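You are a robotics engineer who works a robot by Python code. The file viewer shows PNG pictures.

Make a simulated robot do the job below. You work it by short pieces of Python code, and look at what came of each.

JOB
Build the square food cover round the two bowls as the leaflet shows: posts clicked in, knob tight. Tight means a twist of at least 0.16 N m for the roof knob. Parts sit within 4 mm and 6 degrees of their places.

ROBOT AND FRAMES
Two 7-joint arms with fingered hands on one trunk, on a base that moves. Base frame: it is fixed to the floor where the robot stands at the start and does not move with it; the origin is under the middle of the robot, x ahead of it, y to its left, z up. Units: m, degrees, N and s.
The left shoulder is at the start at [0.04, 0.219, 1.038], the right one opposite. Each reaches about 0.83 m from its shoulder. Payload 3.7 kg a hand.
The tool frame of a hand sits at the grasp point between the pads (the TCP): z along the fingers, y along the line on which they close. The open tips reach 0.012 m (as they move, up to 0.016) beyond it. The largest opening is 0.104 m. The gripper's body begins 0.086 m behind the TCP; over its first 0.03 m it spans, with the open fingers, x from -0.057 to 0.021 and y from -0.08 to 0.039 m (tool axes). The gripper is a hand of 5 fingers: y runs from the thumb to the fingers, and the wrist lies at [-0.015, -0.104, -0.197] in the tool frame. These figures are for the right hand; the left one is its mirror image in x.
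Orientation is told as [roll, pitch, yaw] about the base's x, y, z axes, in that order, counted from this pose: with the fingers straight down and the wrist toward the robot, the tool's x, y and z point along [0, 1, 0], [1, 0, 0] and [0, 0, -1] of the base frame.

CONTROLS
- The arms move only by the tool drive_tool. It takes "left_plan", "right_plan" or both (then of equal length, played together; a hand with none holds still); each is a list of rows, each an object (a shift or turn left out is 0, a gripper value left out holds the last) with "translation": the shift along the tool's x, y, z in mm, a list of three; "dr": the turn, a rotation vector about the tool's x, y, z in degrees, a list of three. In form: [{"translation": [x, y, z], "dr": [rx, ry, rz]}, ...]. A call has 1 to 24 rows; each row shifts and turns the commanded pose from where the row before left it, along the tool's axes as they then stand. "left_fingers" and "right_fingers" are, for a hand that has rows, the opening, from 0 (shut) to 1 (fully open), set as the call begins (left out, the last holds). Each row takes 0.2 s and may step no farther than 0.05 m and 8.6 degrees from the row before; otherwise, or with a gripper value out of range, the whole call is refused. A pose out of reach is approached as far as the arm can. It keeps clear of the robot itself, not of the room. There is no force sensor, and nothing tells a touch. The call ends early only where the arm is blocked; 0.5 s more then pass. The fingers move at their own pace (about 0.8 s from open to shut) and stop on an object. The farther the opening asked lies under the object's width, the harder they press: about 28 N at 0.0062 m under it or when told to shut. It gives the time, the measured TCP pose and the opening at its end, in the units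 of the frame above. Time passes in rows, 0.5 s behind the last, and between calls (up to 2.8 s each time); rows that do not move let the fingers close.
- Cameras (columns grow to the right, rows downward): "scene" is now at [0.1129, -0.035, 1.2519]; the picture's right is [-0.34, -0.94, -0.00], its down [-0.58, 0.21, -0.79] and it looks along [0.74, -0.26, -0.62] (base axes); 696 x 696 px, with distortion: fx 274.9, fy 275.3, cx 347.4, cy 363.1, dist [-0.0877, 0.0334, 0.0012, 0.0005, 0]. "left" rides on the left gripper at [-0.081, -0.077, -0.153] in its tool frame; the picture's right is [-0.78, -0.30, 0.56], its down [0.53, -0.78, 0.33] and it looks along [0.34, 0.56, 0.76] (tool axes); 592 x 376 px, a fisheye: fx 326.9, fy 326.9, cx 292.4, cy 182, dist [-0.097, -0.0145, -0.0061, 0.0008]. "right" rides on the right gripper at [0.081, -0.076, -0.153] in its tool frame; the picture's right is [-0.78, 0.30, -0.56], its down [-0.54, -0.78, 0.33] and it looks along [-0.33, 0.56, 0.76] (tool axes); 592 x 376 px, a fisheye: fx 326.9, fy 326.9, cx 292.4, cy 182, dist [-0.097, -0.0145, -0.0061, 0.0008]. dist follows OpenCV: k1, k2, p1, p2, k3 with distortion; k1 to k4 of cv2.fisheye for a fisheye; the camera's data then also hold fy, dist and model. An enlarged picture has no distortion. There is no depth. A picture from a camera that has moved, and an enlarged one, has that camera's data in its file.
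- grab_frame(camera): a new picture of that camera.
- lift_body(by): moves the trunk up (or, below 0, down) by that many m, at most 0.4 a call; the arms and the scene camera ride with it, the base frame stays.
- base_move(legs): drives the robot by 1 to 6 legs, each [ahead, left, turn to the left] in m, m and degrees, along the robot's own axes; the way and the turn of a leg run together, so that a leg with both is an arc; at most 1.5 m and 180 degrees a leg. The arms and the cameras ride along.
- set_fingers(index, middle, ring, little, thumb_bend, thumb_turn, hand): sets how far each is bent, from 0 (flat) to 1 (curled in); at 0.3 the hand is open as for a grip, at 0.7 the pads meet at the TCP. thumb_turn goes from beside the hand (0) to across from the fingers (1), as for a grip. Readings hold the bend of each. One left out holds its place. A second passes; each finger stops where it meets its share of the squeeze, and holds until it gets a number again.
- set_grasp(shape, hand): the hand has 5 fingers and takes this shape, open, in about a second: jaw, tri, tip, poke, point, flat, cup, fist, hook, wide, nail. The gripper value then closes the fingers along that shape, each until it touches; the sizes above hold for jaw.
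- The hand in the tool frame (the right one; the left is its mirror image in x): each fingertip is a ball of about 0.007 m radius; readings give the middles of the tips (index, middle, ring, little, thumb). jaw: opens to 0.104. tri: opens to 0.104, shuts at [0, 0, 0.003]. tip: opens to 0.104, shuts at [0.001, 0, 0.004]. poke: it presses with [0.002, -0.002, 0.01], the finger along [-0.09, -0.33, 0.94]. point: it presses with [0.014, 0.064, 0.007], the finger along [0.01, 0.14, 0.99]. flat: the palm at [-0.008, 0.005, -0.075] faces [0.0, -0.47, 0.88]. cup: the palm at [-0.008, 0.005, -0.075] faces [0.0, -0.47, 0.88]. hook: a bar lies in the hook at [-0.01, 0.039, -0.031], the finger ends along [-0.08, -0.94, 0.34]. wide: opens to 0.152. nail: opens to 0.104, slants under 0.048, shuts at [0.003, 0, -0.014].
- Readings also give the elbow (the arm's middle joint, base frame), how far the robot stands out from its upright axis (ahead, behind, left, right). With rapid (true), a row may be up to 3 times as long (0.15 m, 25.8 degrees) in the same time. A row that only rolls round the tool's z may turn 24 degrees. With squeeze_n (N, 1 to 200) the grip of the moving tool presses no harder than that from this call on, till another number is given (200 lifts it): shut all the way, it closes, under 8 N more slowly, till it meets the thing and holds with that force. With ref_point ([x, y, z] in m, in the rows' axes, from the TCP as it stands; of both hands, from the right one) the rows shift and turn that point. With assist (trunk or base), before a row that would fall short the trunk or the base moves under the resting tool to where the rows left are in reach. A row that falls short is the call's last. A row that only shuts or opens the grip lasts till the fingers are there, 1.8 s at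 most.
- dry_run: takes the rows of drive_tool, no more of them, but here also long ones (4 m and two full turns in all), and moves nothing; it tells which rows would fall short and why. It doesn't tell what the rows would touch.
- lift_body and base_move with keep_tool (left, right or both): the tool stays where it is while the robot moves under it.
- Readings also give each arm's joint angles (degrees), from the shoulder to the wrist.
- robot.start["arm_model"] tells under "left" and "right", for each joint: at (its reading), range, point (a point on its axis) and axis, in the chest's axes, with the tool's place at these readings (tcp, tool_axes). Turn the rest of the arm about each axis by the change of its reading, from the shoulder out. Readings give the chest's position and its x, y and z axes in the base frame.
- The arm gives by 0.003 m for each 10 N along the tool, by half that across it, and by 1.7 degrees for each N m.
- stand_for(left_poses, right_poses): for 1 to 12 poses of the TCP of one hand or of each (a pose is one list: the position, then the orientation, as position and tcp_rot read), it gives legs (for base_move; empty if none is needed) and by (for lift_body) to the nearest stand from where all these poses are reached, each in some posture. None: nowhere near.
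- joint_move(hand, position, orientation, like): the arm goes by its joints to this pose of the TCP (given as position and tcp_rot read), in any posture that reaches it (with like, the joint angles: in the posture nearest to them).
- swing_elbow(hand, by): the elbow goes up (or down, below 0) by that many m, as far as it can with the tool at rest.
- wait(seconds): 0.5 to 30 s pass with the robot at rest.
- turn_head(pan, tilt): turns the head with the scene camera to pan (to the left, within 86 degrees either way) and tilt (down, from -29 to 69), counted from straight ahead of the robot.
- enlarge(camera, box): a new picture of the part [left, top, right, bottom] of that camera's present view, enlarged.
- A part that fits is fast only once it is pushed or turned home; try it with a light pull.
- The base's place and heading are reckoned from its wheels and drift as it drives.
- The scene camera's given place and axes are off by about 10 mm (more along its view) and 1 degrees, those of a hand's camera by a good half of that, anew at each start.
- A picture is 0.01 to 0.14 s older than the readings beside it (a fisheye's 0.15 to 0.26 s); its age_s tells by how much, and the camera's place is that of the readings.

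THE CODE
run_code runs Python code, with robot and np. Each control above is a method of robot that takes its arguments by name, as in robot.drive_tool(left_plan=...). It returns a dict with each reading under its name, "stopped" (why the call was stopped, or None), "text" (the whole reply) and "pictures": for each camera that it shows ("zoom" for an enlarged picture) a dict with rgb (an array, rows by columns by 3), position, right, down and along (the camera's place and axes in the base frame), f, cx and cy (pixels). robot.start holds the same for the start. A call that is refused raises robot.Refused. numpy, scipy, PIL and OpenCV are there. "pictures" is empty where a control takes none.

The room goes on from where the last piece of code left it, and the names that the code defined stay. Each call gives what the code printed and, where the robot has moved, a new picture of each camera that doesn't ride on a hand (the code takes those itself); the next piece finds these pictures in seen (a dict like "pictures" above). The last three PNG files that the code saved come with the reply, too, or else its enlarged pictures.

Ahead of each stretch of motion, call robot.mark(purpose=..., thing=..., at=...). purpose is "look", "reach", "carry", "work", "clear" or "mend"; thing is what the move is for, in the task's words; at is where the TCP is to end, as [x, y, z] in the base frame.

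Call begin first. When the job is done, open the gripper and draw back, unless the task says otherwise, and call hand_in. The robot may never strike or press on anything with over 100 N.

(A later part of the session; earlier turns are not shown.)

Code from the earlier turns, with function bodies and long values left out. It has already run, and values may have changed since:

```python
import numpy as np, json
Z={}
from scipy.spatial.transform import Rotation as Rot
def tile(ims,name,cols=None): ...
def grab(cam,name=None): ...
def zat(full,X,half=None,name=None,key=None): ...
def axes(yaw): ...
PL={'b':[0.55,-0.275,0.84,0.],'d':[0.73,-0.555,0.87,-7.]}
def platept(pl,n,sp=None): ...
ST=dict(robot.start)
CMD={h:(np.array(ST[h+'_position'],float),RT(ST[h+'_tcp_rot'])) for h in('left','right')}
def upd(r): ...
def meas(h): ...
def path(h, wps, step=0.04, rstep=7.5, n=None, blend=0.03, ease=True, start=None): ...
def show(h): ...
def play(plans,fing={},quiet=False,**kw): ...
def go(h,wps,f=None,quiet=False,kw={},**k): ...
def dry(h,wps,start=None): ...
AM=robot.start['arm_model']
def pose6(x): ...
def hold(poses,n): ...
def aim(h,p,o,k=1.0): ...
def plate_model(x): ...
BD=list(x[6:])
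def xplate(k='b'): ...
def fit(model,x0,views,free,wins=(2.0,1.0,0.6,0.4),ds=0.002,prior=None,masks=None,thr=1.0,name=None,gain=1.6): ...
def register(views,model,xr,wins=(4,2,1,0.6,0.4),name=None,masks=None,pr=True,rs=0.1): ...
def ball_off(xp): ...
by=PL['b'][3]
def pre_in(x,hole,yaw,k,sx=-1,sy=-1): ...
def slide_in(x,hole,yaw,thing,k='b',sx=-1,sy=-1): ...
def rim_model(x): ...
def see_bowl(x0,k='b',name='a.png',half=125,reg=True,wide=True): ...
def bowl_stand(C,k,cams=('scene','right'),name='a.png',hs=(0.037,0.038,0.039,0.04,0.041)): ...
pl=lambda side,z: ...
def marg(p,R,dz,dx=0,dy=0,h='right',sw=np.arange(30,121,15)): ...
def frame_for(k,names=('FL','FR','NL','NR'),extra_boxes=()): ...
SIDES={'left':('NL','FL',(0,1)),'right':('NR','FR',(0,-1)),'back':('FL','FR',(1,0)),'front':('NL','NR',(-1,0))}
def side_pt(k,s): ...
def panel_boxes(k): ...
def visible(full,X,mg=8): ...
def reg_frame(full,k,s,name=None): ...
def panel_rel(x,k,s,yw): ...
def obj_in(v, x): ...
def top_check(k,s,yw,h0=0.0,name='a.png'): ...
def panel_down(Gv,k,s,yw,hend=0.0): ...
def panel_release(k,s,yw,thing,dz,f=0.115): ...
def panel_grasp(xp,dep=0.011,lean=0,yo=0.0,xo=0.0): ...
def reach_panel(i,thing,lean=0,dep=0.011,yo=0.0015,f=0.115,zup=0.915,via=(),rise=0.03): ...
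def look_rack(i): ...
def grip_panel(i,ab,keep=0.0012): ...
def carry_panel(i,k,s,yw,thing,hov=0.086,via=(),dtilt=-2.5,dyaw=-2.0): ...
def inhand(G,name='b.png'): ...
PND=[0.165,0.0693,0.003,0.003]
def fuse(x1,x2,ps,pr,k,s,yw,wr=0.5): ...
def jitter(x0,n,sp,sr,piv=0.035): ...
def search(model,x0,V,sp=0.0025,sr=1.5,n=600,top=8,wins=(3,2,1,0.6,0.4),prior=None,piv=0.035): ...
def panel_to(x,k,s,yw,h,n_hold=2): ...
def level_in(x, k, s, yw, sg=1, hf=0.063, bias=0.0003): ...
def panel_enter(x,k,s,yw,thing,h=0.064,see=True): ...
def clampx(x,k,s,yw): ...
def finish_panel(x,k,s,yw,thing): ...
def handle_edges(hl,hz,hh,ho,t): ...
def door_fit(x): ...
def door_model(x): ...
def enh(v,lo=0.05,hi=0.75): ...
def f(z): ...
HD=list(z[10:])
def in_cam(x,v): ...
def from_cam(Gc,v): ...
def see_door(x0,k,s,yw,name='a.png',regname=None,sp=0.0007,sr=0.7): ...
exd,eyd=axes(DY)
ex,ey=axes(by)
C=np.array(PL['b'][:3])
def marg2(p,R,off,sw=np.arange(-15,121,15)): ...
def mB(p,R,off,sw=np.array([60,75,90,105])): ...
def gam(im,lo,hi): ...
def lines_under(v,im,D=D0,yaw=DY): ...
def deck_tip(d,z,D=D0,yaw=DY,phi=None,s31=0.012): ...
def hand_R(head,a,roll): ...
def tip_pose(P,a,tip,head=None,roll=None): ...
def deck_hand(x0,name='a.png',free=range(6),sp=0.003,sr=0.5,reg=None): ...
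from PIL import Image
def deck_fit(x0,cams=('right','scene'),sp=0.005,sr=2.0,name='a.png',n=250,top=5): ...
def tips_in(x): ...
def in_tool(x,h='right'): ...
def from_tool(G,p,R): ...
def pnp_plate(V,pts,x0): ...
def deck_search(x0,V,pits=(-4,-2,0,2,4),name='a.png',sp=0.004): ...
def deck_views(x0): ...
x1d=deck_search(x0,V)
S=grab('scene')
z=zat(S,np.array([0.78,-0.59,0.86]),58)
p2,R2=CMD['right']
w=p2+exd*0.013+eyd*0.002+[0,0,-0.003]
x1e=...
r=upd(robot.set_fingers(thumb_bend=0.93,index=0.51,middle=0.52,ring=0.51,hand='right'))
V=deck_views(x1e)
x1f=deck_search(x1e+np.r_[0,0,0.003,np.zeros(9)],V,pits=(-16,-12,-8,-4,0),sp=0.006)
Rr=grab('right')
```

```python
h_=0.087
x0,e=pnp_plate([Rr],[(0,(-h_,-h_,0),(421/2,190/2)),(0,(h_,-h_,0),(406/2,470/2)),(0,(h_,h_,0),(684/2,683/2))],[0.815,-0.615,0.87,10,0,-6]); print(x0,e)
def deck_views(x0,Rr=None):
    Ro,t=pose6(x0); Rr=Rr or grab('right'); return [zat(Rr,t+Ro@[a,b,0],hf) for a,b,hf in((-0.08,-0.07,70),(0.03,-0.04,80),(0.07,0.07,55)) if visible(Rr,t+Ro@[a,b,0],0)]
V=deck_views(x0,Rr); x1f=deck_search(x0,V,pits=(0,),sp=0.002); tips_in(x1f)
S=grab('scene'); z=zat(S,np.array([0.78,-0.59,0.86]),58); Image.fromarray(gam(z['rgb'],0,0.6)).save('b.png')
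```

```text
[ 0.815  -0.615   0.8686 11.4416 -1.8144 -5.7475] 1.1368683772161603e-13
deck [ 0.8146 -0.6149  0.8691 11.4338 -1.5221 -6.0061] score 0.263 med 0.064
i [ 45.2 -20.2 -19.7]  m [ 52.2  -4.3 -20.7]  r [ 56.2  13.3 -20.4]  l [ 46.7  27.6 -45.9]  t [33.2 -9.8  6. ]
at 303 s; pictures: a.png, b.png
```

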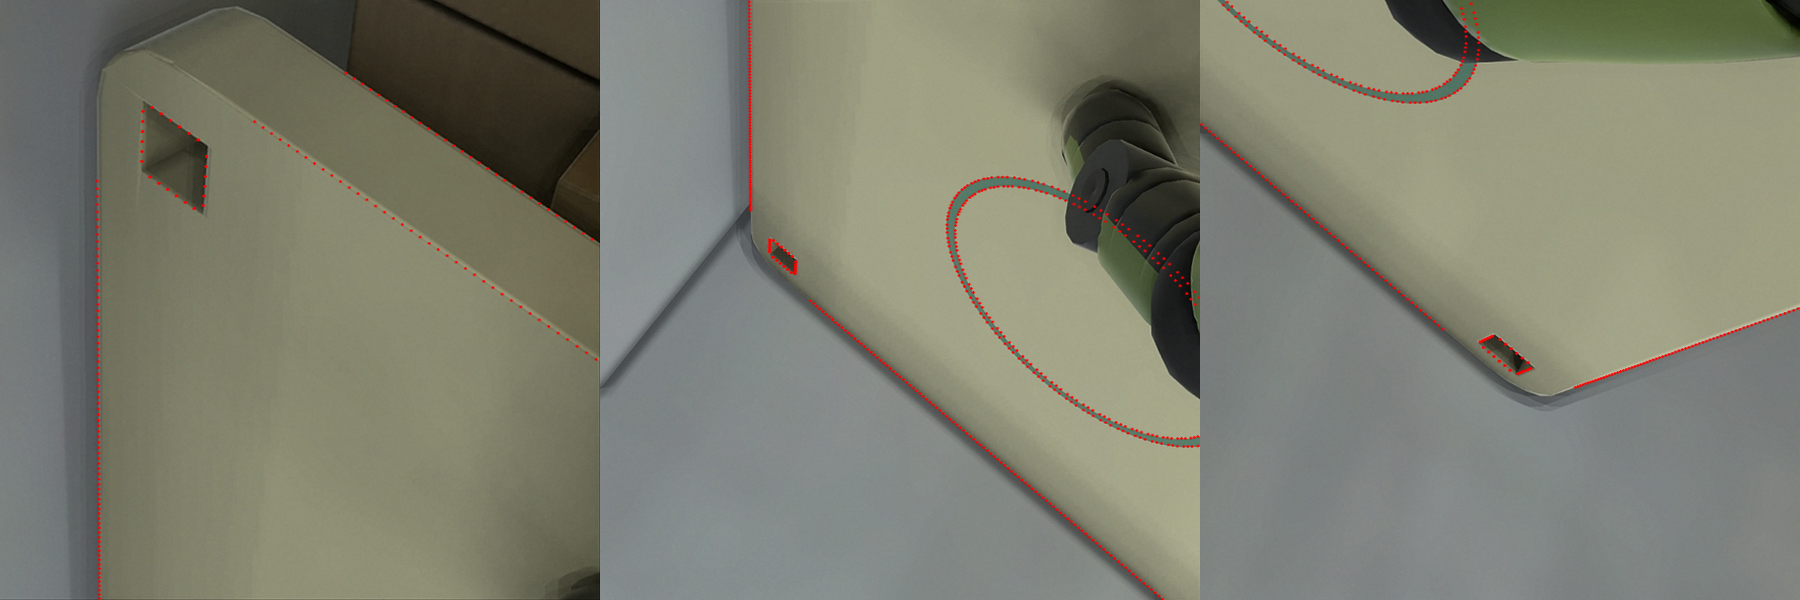

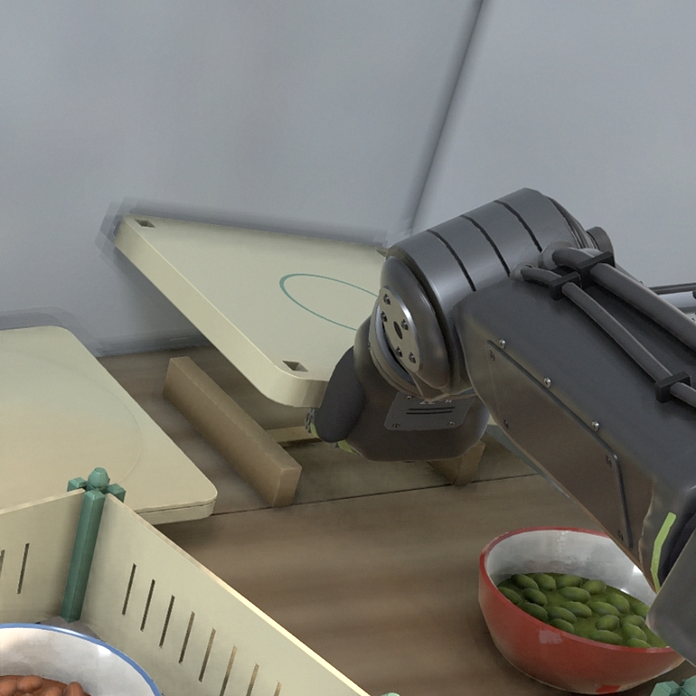

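```python
GD=in_tool(x1f)
KN=np.array([[0.008,0.060,-0.03],[-0.011,0.064,-0.03],[-0.029,0.061,-0.033],[-0.047,0.064,-0.045],[-0.046,0.057,-0.015],[0.01,0.052,-0.075],[-0.05,0.048,-0.08],[0.02,0.039,-0.116],[-0.057,0.039,-0.116]])
print(((KN-GD[0])@GD[1]*1e3+[100,0,16]).round(1))
print(PL['b'],by,C); print(PND)
def deck_pose(tau,up=0.0,roll=0.0,dx=0,dy=0,yaw=None):
    # deck tilted by tau about the outer rib edge of the far posts
    yaw=by if yaw is None else yaw; e1,e2=axes(yaw); Ro=Rot.from_euler('xyz',[roll,tau,yaw],degrees=True).as_matrix()
    far=np.r_[np.array(PL['b'][:2])+0.087*e1[:2],0.8887+0.009*np.tan(np.radians(tau))+up]+e1*dx+e2*dy
    return np.r_[far-Ro@[0.087,0,-0.016],roll,tau,yaw]
def tool_of(x,G):
    Ro,t=pose6(x); R=Ro@G[1].T; return t-R@G[0],R
for tau in (14,):
    p,R=tool_of(deck_pose(tau),GD); print(tau,p,R[:,2],R[:,0], 'wrist',p+R@[-0.015,-0.104,-0.197])
    for off in ([0,0,0],[0,0,0.1],[0,0,0.19],[-0.06,0,0.1],[-0.06,0,0.19],[-0.12,0,0],[-0.12,0,0.1],[-0.12,0,0.19],[-0.18,0,0.1]):
        print(off,mB(p,R,off,sw=np.array([45,60,75,90,105])))
print(AM['right']['range'])
```

```text
[[ 10.6 -15.8 -21.2]
 [ 17.6  -1.  -31.6]
 [ 22.2  16.5 -35.3]
 [ 18.   35.6 -45. ]
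 [ 45.7  25.1 -36.6]
 [-30.6   3.2 -15.2]
 [-11.3  57.6 -32.8]
 [-70.7  15.6  -1.6]
 [-40.6  81.1 -28.6]]
[0.5692922803253901, -0.28869891991275937, 0.818564027778333, 6.118341309420548] 6.118341309420548 [ 0.5693 -0.2887  0.8186]
[0.165, 0.0693, 0.003, 0.003]
14 [ 0.529  -0.2936  0.9574] [ 0.9372 -0.3024 -0.1736] [-0.2024 -0.8773  0.4352] wrist [ 0.3769 -0.1821  1.0769]
[0, 0, 0] d=0.286 45:-14(j6) 60:-8(j6) 75:-0(j6) 90:10(j6) 105:12(j4)
[0, 0, 0.1] d=0.291 45:2(j6) 60:4(j6) 75:8(j6) 90:13(j4) 105:13(j4)
[0, 0, 0.19] d=0.324 45:17(j6) 60:16(j6) 75:18(j6) 90:20(j4) 105:20(j4)
[-0.06, 0, 0.1] d=0.350 45:7(j6) 60:9(j6) 75:14(j6) 90:20(j6) 105:26(j4)
[-0.06, 0, 0.19] d=0.377 45:20(j6) 60:21(j6) 75:23(j6) 90:27(j6) 105:32(j6)
[-0.12, 0, 0] d=0.405 45:3(j6) 60:6(j6) 75:13(j6) 90:21(j6) 105:30(j6)
[-0.12, 0, 0.1] d=0.409 45:14(j6) 60:16(j6) 75:20(j6) 90:26(j6) 105:34(j6)
[-0.12, 0, 0.19] d=0.433 45:22(j7) 60:26(j6) 75:29(j6) 90:33(j6) 105:36(j3)
[-0.18, 0, 0.1] d=0.469 45:17(j7) 60:23(j6) 75:27(j6) 90:33(j6) 105:37(j3)
[[-66.0, 170.0], [-23.0, 147.0], [-147.0, 147.0], [2.0, 144.0], [-164.0, 164.0], [-115.0, 115.0], [-172.0, 172.0]]
at 303 s; pictures: none, as the robot has not moved
```

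```python
xt=np.r_[x1f[:3]-exd*0.025+eyd*0.015+[0,0,0.012],0,0,x1f[5]]
pt,Rt=tool_of(xt,GD); pa,Ra=aim('right',pt,Rt)
robot.mark(purpose='carry',thing='deck',at=[0.529,-0.294,0.96])
r=go('right',[(pa,Ra)],step=0.008,rstep=2.5); print(ST['right_bend'],ST['right_fingertips'],ST['right_joint angles'])
r=upd(robot.set_fingers(little=0.52,hand='right')); show('right'); print(ST['right_bend'],ST['right_fingertips'])
xp=from_tool(GD,*meas('right')); print('pred',xp)
V=deck_views(xp); x1g=deck_search(xp,V,pits=(-3,0,3),sp=0.003); tips_in(x1g)
Rr=grab('right'); Image.fromarray(np.clip(Rr['rgb']*1.6,0,255).astype(np.uint8)).resize((1184,752)).save('b.png')
```

```text
t=304.5 right pos [ 0.7414 -0.5911  0.9015] rot [99.3, 69.7, -110.8] gap 0.0148 | meas-cmd mm [ 1.  -1.1 -2.4] deg [0.43 0.23 0.27] stopped None
[0.43, 0.47, 0.51, 0.37, 0.8, 1.0] [[0.0044, 0.0416, 0.0019], [-0.0123, 0.0365, 0.0043], [-0.0264, 0.0311, 0.0006], [-0.0461, 0.0498, -0.0148], [0.0092, 0.0153, -0.0096]] [82.2, 52.6, -88.1, 50.8, 36.9, -46.3, -137.3]
t=305.4 right pos [ 0.7403 -0.5916  0.9021] rot [99.3, 69.7, -110.8] gap 0.0148 | meas-cmd mm [-0.1 -1.6 -1.8] deg [0.43 0.23 0.27] stopped None
[0.43, 0.47, 0.5, 0.36, 0.8, 1.0] [[0.004, 0.0437, 0.0035], [-0.0121, 0.0368, 0.0041], [-0.0279, 0.0327, 0.0003], [-0.0507, 0.0509, -0.0149], [0.0077, 0.0163, -0.0111]]
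pred [ 0.7932 -0.5963  0.8851  0.3145 -0.5706 -5.8617]
deck [ 0.7933 -0.597   0.882  -0.7515  0.287  -6.5457] score 0.268 med 0.056
i [ 44.7 -19.9 -19.8]  m [ 52.1  -4.  -18.6]  r [ 55.   12.4 -20.1]  l [ 48.4  32.1 -45.6]  t [32.1 -8.5  6.4]
at 305 s; pictures: scene, a.png, b.png
```

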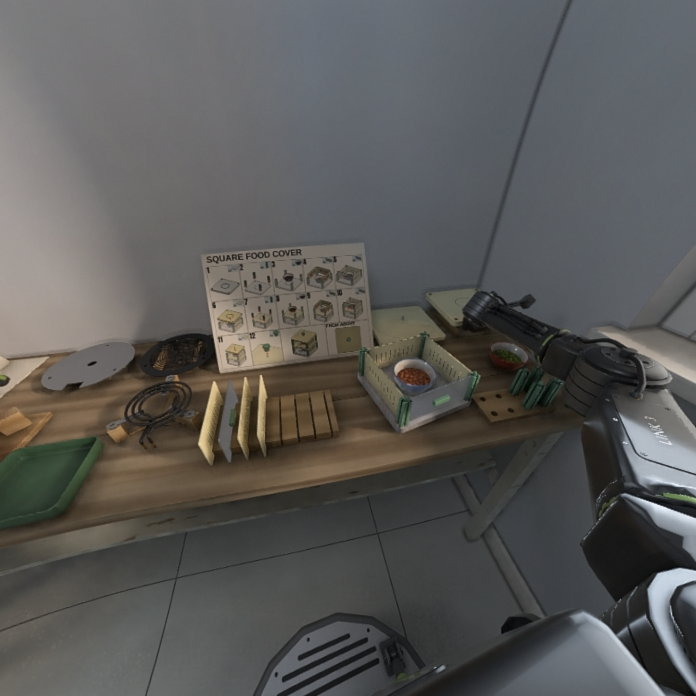

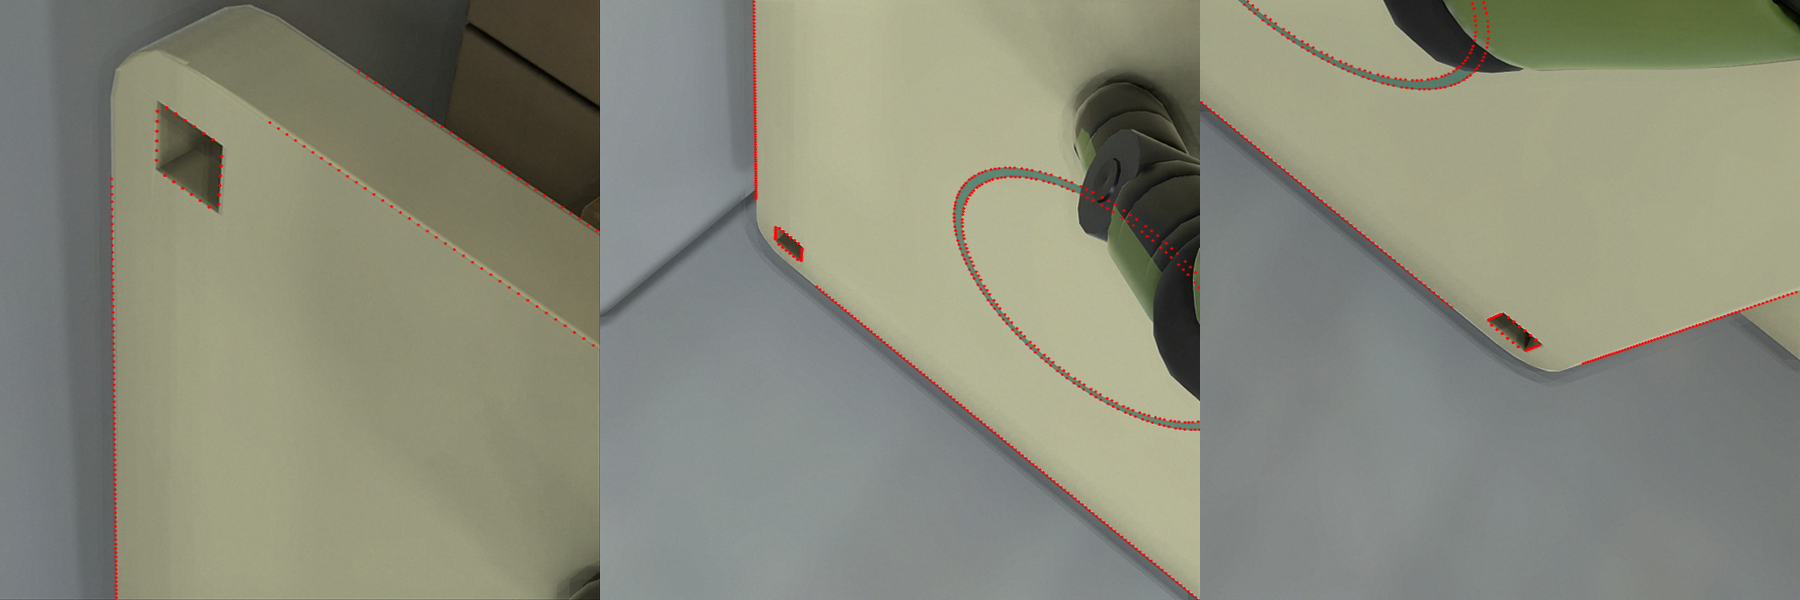

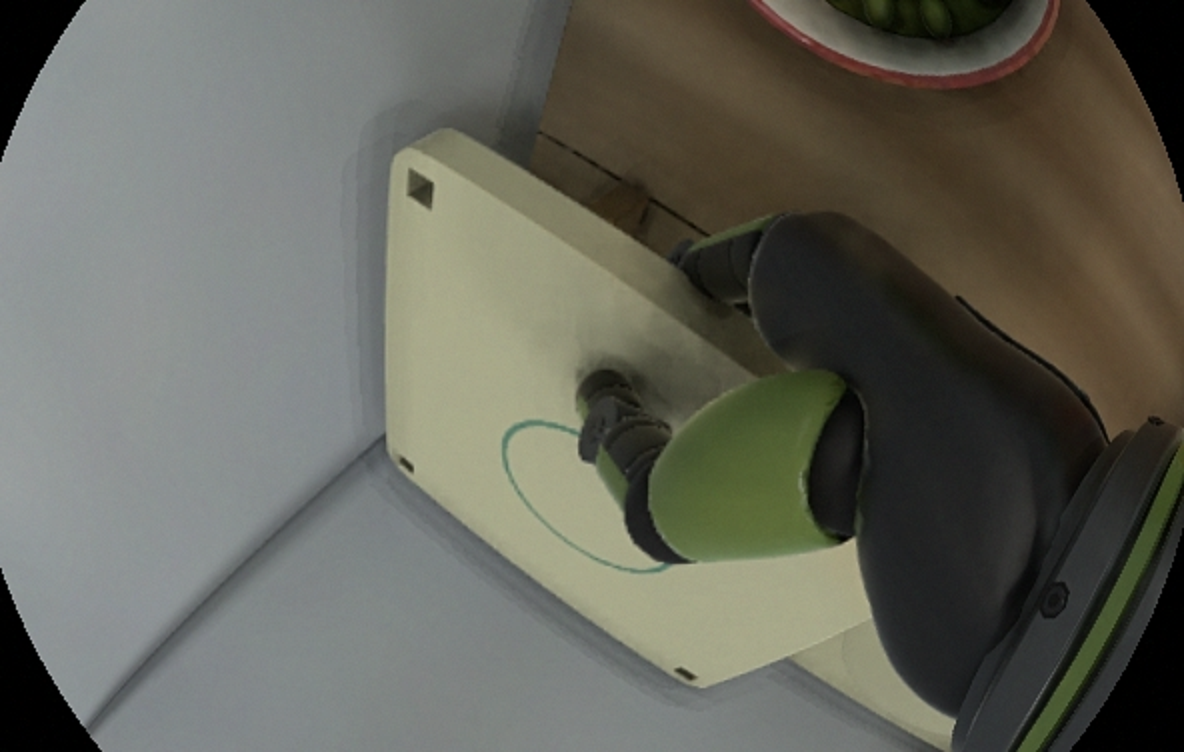

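```python
GD=in_tool(x1g)
print(HD)
pb,Rb=meas('right')
r=upd(robot.lift_body(by=0.18)); print(r['stopped'],ST['trunk travel left (down, up)'],ST['chest position'])
for h in ('left','right'):
    print(h,meas(h)[0],CMD[h][0])
print(ST['right_bend'],ST['right_fingertips'])
```

```text
[np.float64(0.037845697223977307), np.float64(0.03406193874052736), np.float64(0.011969191663844019), np.float64(0.007717093568925491)]
None [-0.459, 0.012] [0.054, 0.0402, 1.22]
left [0.4609 0.3612 1.2293] [0.46 0.36 1.05]
right [ 0.7419 -0.5922  1.0808] [ 0.7404 -0.59    0.9039]
[0.43, 0.47, 0.5, 0.35, 0.8, 1.0] [[0.004, 0.0437, 0.0035], [-0.0121, 0.0368, 0.0041], [-0.0279, 0.0327, 0.0003], [-0.0497, 0.0513, -0.0164], [0.0078, 0.0166, -0.0107]]
at 308 s; pictures: scene
```

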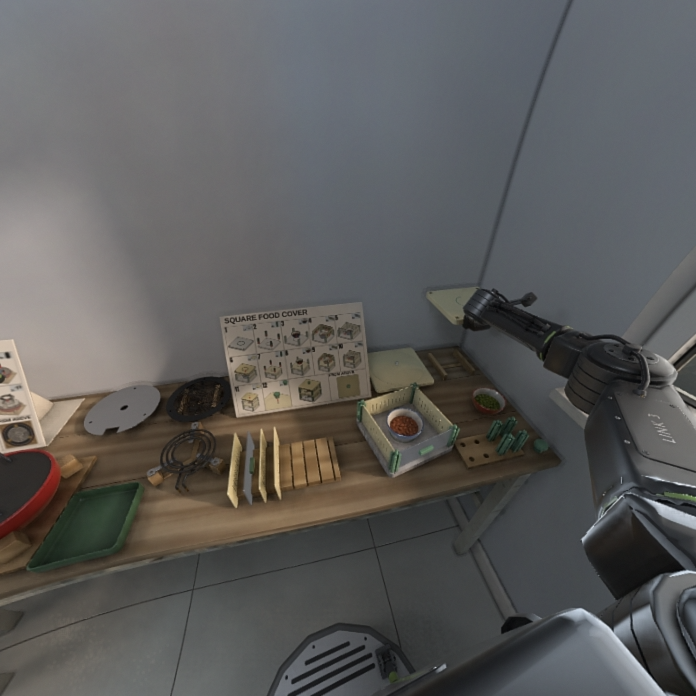

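```python
for h in ('left','right'): CMD[h]=(CMD[h][0]+[0,0,0.18],CMD[h][1])
S=grab('scene'); S_hi=S
V=reg_frame(S,'b','back' if 'back' in SIDES else list(SIDES)[0],name='a.png'); print(SIDES)
Z['roof_hi']=zat(S,np.array([0.80,-0.39,0.84]),58); Z['knob_hi']=zat(S,np.array([0.41,-0.60,0.82]),58); Z['posts_hi']=zat(S,np.array([0.45,-0.53,0.85]),58); Z['red_hi']=zat(S,np.array([0.58,-0.587,0.83]),58)
Z['rack_hi']=zat(S,np.array([0.56,0.03,0.85]),58)
tile([gam(Z['roof_hi']['rgb'],0,0.7),gam(Z['knob_hi']['rgb'],0,0.7)],'b.png')
```

```text
reg scene seen-ref mm [-0.5  0.4  0.6] deg [ 0.04 -0.05  0.13] 0.231 0.451 [932, 932, 1227, 879]
{'left': ('NL', 'FL', (0, 1)), 'right': ('NR', 'FR', (0, -1)), 'back': ('FL', 'FR', (1, 0)), 'front': ('NL', 'NR', (-1, 0))}
at 308 s; pictures: a.png, b.png
```

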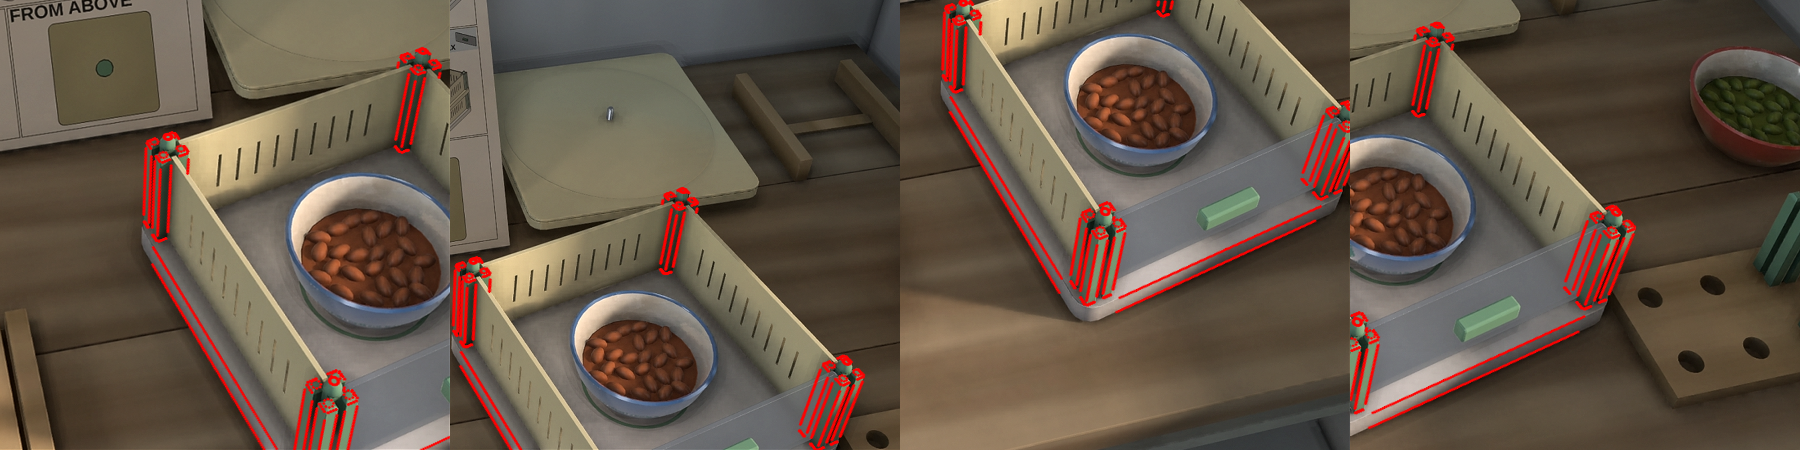

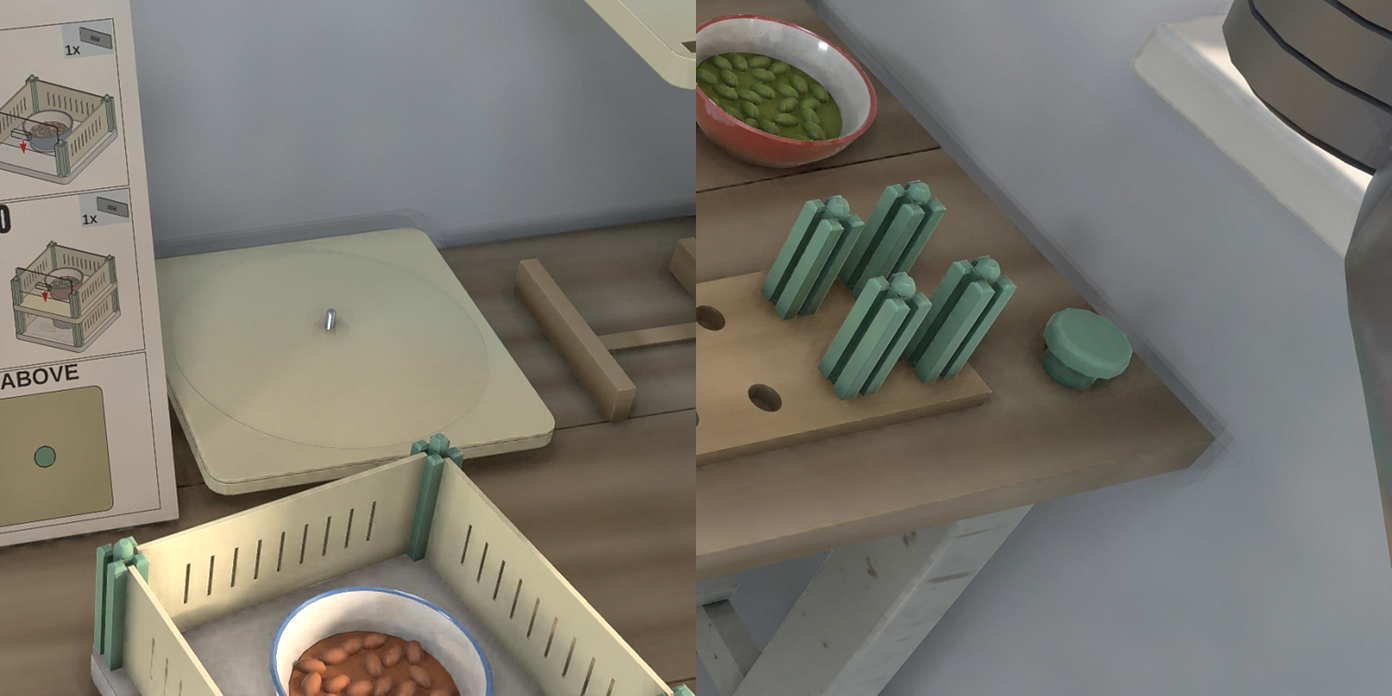

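```python
TAU=17.0
xt=deck_pose(TAU,up=0.030); pt,Rt=tool_of(xt,GD); pa,Ra=aim('right',pt,Rt); print(pt)
xv=deck_pose(10,up=0.085,dx=0.03,dy=-0.07,yaw=3); pv,Rv=aim('right',*tool_of(xv,GD))
r=dry('right',[(pv,Rv),(pa,Ra),(pa-[0,0,0.03],Ra),(pa-[0,0,0.075]-ex*0.075,Ra)])
if 'every row is in reach' in r['text']:
    robot.mark(purpose='carry',thing='deck',at=[float(v) for v in pt-[0,0,0.03]])
    r=play({'right':hold(path('right',[(pv,Rv),(pa,Ra)],step=0.025,rstep=3,blend=0.08),2)}); print(ST['right_bend'],ST['right_fingertips'],ST['right_joint angles'],ST['right_elbow'])
    xp=from_tool(GD,*meas('right')); print('pred',xp,'target',xt)
    Rr=grab('right'); V=deck_views(xp,Rr); x1h=deck_search(xp,V,pits=(-2,0,2),sp=0.003); tips_in(x1h)
    Image.fromarray(np.clip(Rr['rgb']*1.3,0,255).astype(np.uint8)).resize((1184,752)).save('b.png')
```

```text
[ 0.5328 -0.2935  0.9968]
every row is in reach
right fingertips at the last pose, as now bent (base frame): [[0.445, -0.32, 0.888], [0.45, -0.304, 0.887], [0.451, -0.288, 0.884], [0.434, -0.27, 0.862], [0.439, -0.31, 0.916]]
t=312.2 right pos [ 0.5323 -0.2921  0.9982] rot [64.1, 61.2, -130.9] gap 0.0149 | meas-cmd mm [ 1.  -0.8 -1.7] deg [ 0.02  0.04 -0.04] stopped None
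[0.43, 0.47, 0.51, 0.33, 0.8, 1.0] [[0.004, 0.0437, 0.0035], [-0.0123, 0.0369, 0.0051], [-0.0265, 0.033, 0.0001], [-0.0525, 0.0537, -0.0179], [0.0078, 0.0166, -0.0107]] [75.7, 60.3, -94.8, 127.7, 30.3, -96.7, -107.4] [0.2599, -0.4449, 1.1771]
pred [ 0.5773 -0.2869  0.9637 -0.4406 16.8578  5.6755] target [ 0.5777 -0.2878  0.9622  0.     17.      6.1183]
deck [ 0.5745 -0.2886  0.9642 -0.3671 16.9955  5.2873] score 0.269 med 0.064
i [ 48.  -18.8 -19.5]  m [ 56.2  -3.1 -18.4]  r [ 57.3  12.3 -19.7]  l [ 49.   34.9 -48.9]  t [35.5 -7.8  6.5]
at 312 s; pictures: scene, a.png, b.png
```

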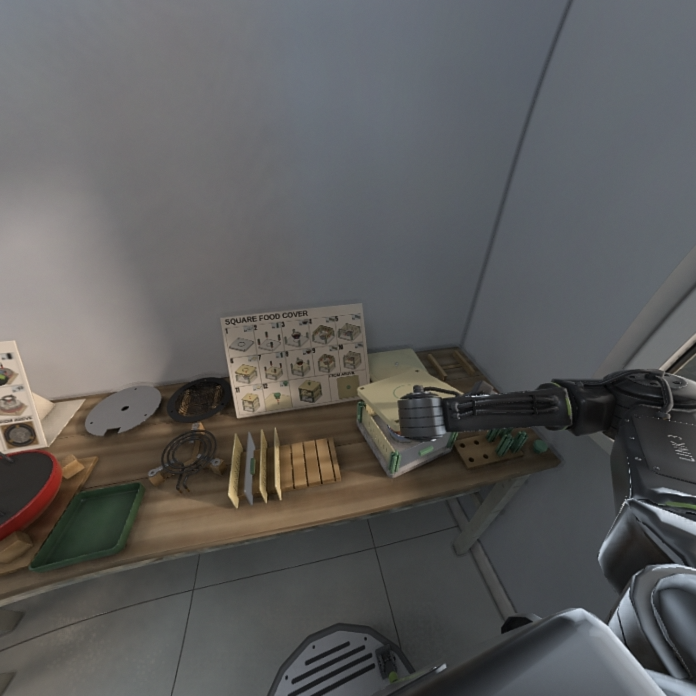

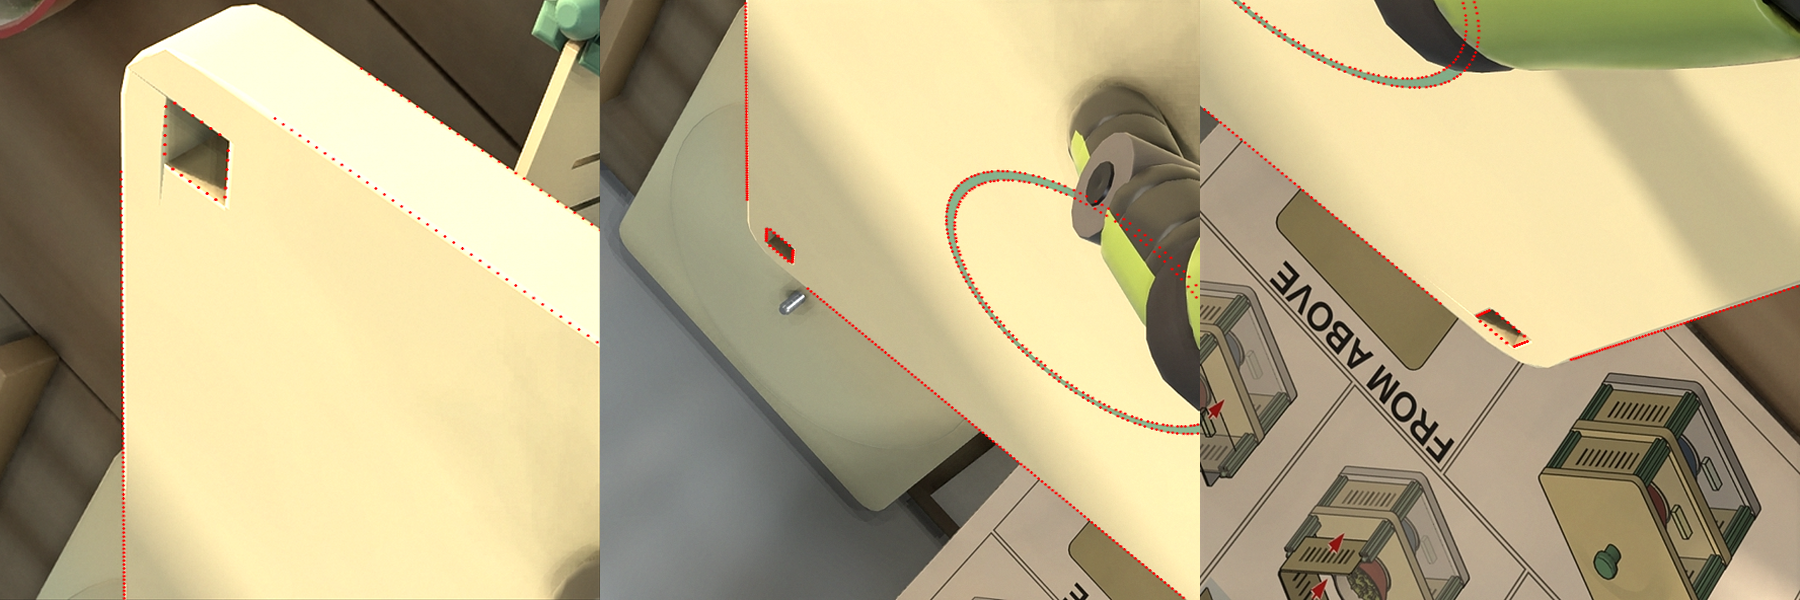

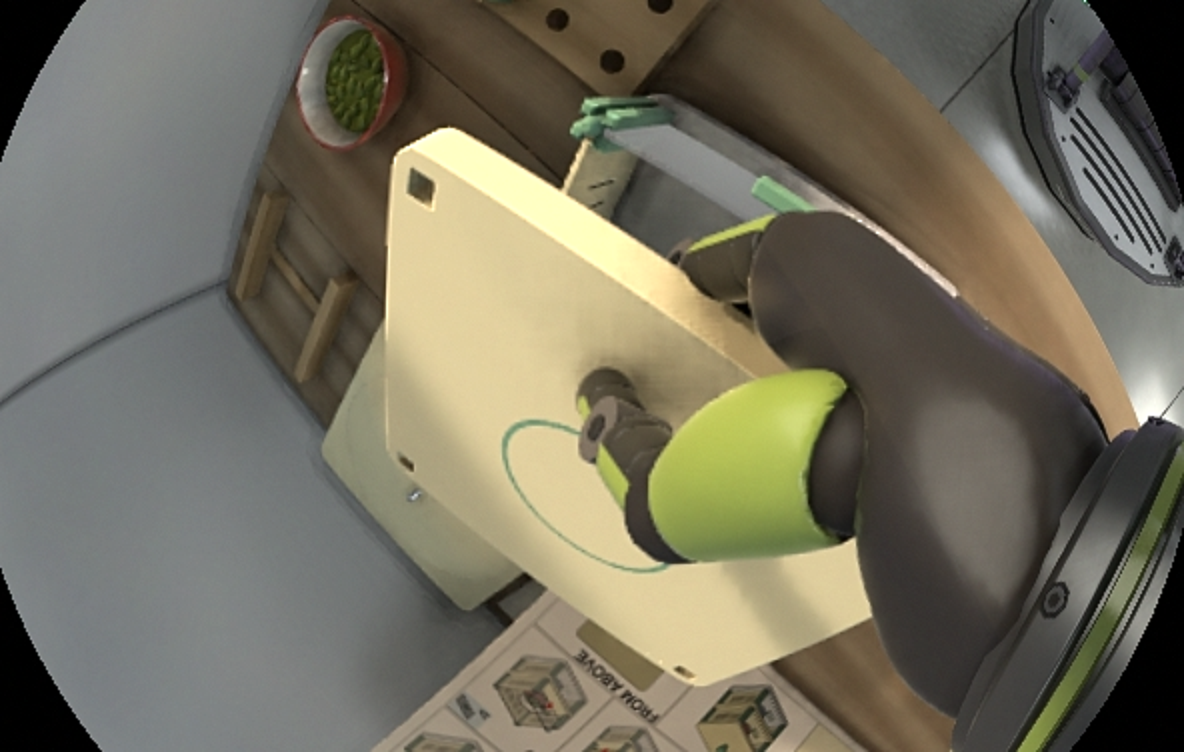

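```python
def far_err(x):
    Ro,t=pose6(x); o=[]
    for n,sy in(('FL',1),('FR',-1),('NL',1),('NR',-1)):
        P=t+Ro@[0.087*(1 if n[0]=='F' else -1),0.087*sy,-0.016]; d=P-np.r_[platept(PL['b'],n)[:2],0.8887]; o.append(f"{n} {np.array([d@ex,d@ey,d[2]]).round(4)*1e3}")
    print('holes rel. rib tops mm:',' '.join(o))
def see_deck(x0,name='a.png',cams=('scene','right')):
    S=grab('scene'); fm=frame_for('b',names=('FL','NL'),extra_boxes=panel_boxes('b'))
    VS=[zat(S,platept(PL['b'],n)+[0,0,0.05]) for n in('FL','NL')]
    register(VS,fm,xplate('b')[:6],wins=(1.2,0.8,0.5,0.4),masks=[lambda W,uv:(W[:,2]<0.875)&((W-C)@ey>0.07)]*2)
    Ro,t=pose6(x0); VD=[zat(S,t+Ro@[0.05,0.05,0]),zat(S,t+Ro@[0.05,-0.04,0])]
    xs,info=fit(plate_model,np.r_[x0[:6],BD],VD,range(6),wins=(3,2,1,0.6,0.4),prior=lambda z:np.r_[(z[:3]-x0[:3])/0.002*0.5,(z[3:6]-x0[3:6])/0.5*0.5],name=name,gain=1.0); print('scene',xs[:6],info['med']); far_err(xs)
    VR=deck_views(x0); xj,info=fit(plate_model,xs,VD+VR,range(6),wins=(2,1,0.6,0.4)); print('both',xj[:6],info['med']); far_err(xj)
    return xs,xj,VS,VD
far_err(x1h); far_err(xp)
xs,xj,VS,VD=see_deck((x1h[:6]+xp)/2)
```

```text
holes rel. rib tops mm: FL [-2.2 -1.7 34.2] FR [-4.4 -1.7 35.3] NL [ 5.4  0.7 85.1] NR [ 3.2  0.7 86.2]
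holes rel. rib tops mm: FL [ 0.3  0.2 33.8] FR [-0.6  0.2 35.1] NL [ 7.8  1.5 84.3] NR [ 6.8  1.5 85.6]
reg scene seen-ref mm [-1.4  0.7  2.1] deg [ 0.01 -0.05  0.06] 0.11 [440, 592]
scene [ 0.5778 -0.288   0.9646 -0.667  17.128   5.0431] 0.157
holes rel. rib tops mm: FL [ 1.3 -1.9 34. ] FR [-1.4 -1.9 36. ] NL [ 9.   1.2 85.3] NR [ 6.3  1.2 87.2]
both [ 0.5783 -0.2883  0.9641 -0.7246 17.1036  5.0454] 0.177
holes rel. rib tops mm: FL [ 1.8 -2.3 33.4] FR [-0.8 -2.3 35.5] NL [ 9.5  0.8 84.6] NR [ 6.9  0.9 86.7]
at 312 s; pictures: a.png
```

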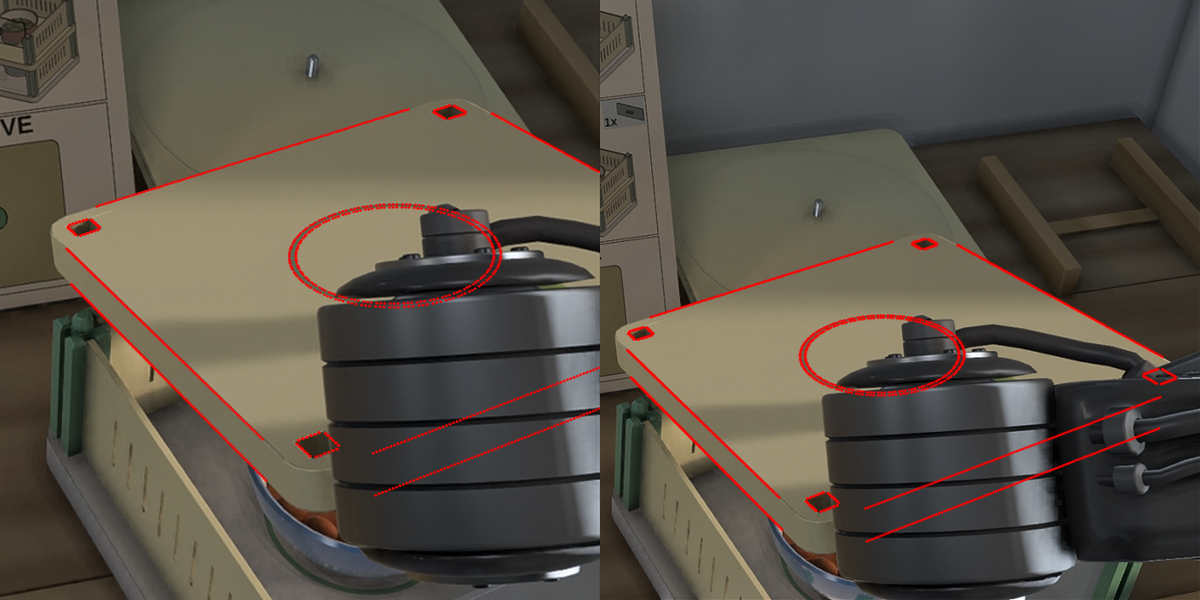

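```python
xe=(xs[:6]+xj[:6])/2+np.r_[-0.0005,0,0,0,0,0.1]; GD=in_tool(xe); TAU=18.0
xt=deck_pose(TAU,up=0.008); pa,Ra=aim('right',*tool_of(xt,GD))
r=play({'right':hold(path('right',[(pa,Ra)],step=0.008,rstep=1),2)}); print(ST['right_bend'],ST['right_fingertips'])
xp=from_tool(GD,*meas('right')); far_err(xp)
xs,xj,VS,VD=see_deck(xp)
Image.fromarray(gam(VS[0]['rgb'],0,0.6)).save('b.png')
```

```text
t=313.4 right pos [ 0.5314 -0.2944  0.979 ] rot [61.1, 60.9, -132.7] gap 0.0149 | meas-cmd mm [-1.4 -2.6  1. ] deg [0.19 0.38 0.02] stopped None
[0.43, 0.47, 0.51, 0.33, 0.8, 1.0] [[0.004, 0.0437, 0.0035], [-0.0123, 0.0369, 0.0051], [-0.0265, 0.033, 0.0001], [-0.0525, 0.0537, -0.0179], [0.0078, 0.0166, -0.0107]]
holes rel. rib tops mm: FL [-3.1 -1.1 13.3] FR [-2.9 -1.2 12.7] NL [ 5.7 -1.5 68. ] NR [ 5.9 -1.5 67.3]
reg scene seen-ref mm [-1.3  0.8  2.1] deg [ 0.01 -0.05  0.06] 0.114 [438, 590]
scene [ 0.5779 -0.2883  0.9426  0.2698 18.3218  6.0966] 0.171
holes rel. rib tops mm: FL [-0.6 -0.5 11.8] FR [-1.  -0.5 11. ] NL [ 8.2 -0.4 66.5] NR [ 7.8 -0.5 65.7]
both [ 0.577  -0.2879  0.9436  0.3716 18.3549  6.0978] 0.186
holes rel. rib tops mm: FL [-1.5  0.1 12.9] FR [-1.9  0.1 11.8] NL [ 7.3  0.2 67.7] NR [ 6.9  0.1 66.6]
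at 313 s; pictures: scene, a.png, b.png
```

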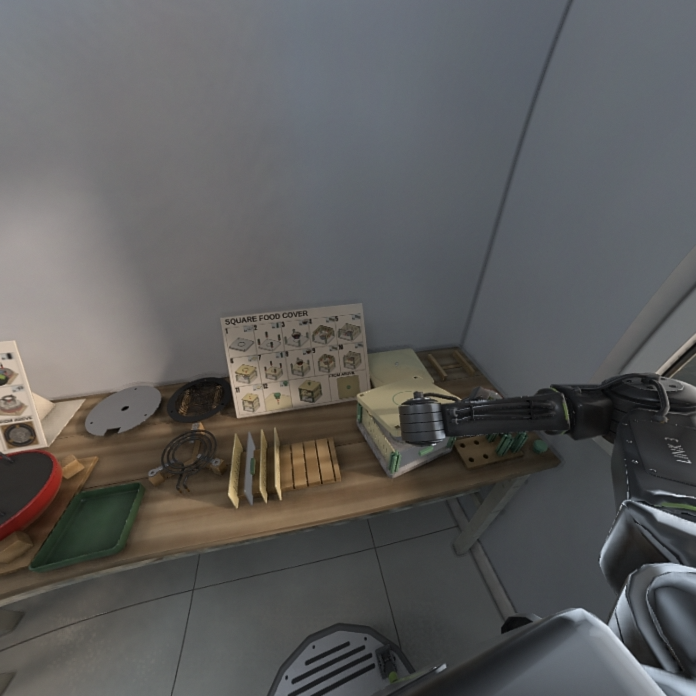

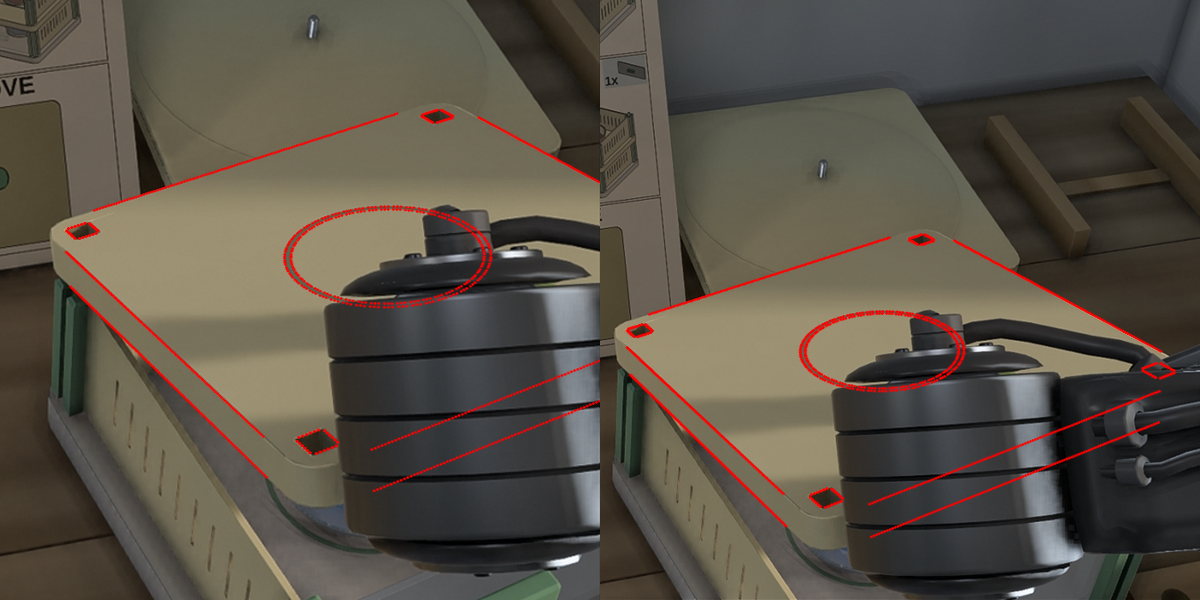

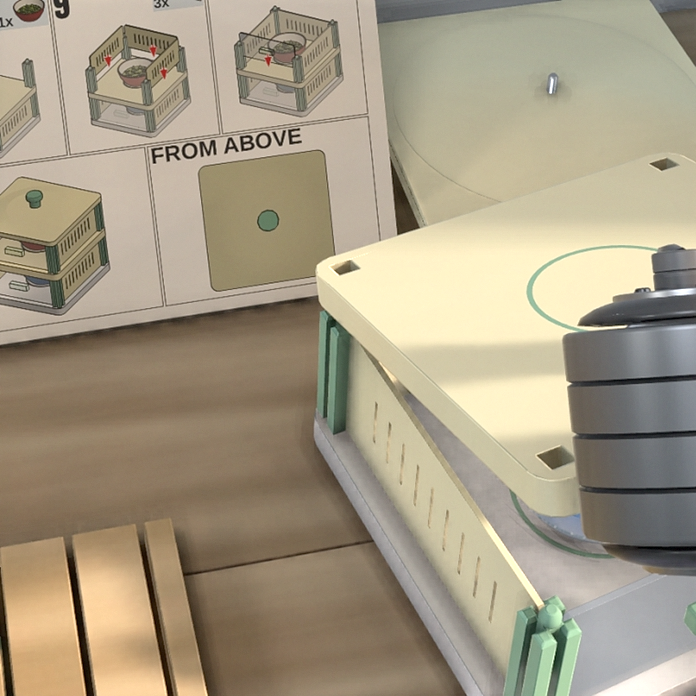

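```python
xe=(xs[:6]+xj[:6])/2; GD=in_tool(xe)
p3,R3=CMD['right']; w=p3+ex*0.0022+[0,0,-0.0100]
r=play({'right':hold(path('right',[(p3+ex*0.0022+[0,0,-0.003],R3),(w,R3)],step=0.003,blend=0),2)}); print(ST['right_bend'],ST['right_fingertips'])
xp=from_tool(GD,*meas('right')); far_err(xp)
xs,xj,VS,VD=see_deck(xp)
```

```text
t=314.9 right pos [ 0.5354 -0.2928  0.9694] rot [61.1, 60.9, -132.7] gap 0.0149 | meas-cmd mm [ 0.4 -1.3  1.4] deg [0.19 0.38 0.02] stopped None
[0.43, 0.47, 0.51, 0.33, 0.8, 1.0] [[0.004, 0.0437, 0.0035], [-0.0123, 0.0369, 0.0051], [-0.0265, 0.033, 0.0001], [-0.0525, 0.0537, -0.0179], [0.0078, 0.0166, -0.0107]]
holes rel. rib tops mm: FL [3.1 1.  2.7] FR [2.7 0.9 1.8] NL [11.9  1.  57.5] NR [11.5  1.  56.5]
reg scene seen-ref mm [-1.3  0.9  2.1] deg [ 0.01 -0.05  0.07] 0.111 [438, 593]
scene [ 0.5814 -0.288   0.9328  0.2033 18.368   6.0008] 0.17
holes rel. rib tops mm: FL [ 2.9 -0.7  1.8] FR [ 2.4 -0.7  1.2] NL [11.8 -0.3 56.6] NR [11.2 -0.4 56. ]
both [ 0.5818 -0.2882  0.9324  0.1628 18.3551  5.9941] 0.18
holes rel. rib tops mm: FL [ 3.3 -0.9  1.3] FR [ 2.7 -1.   0.9] NL [12.1 -0.6 56.1] NR [11.6 -0.6 55.7]
at 315 s; pictures: scene, a.png
```

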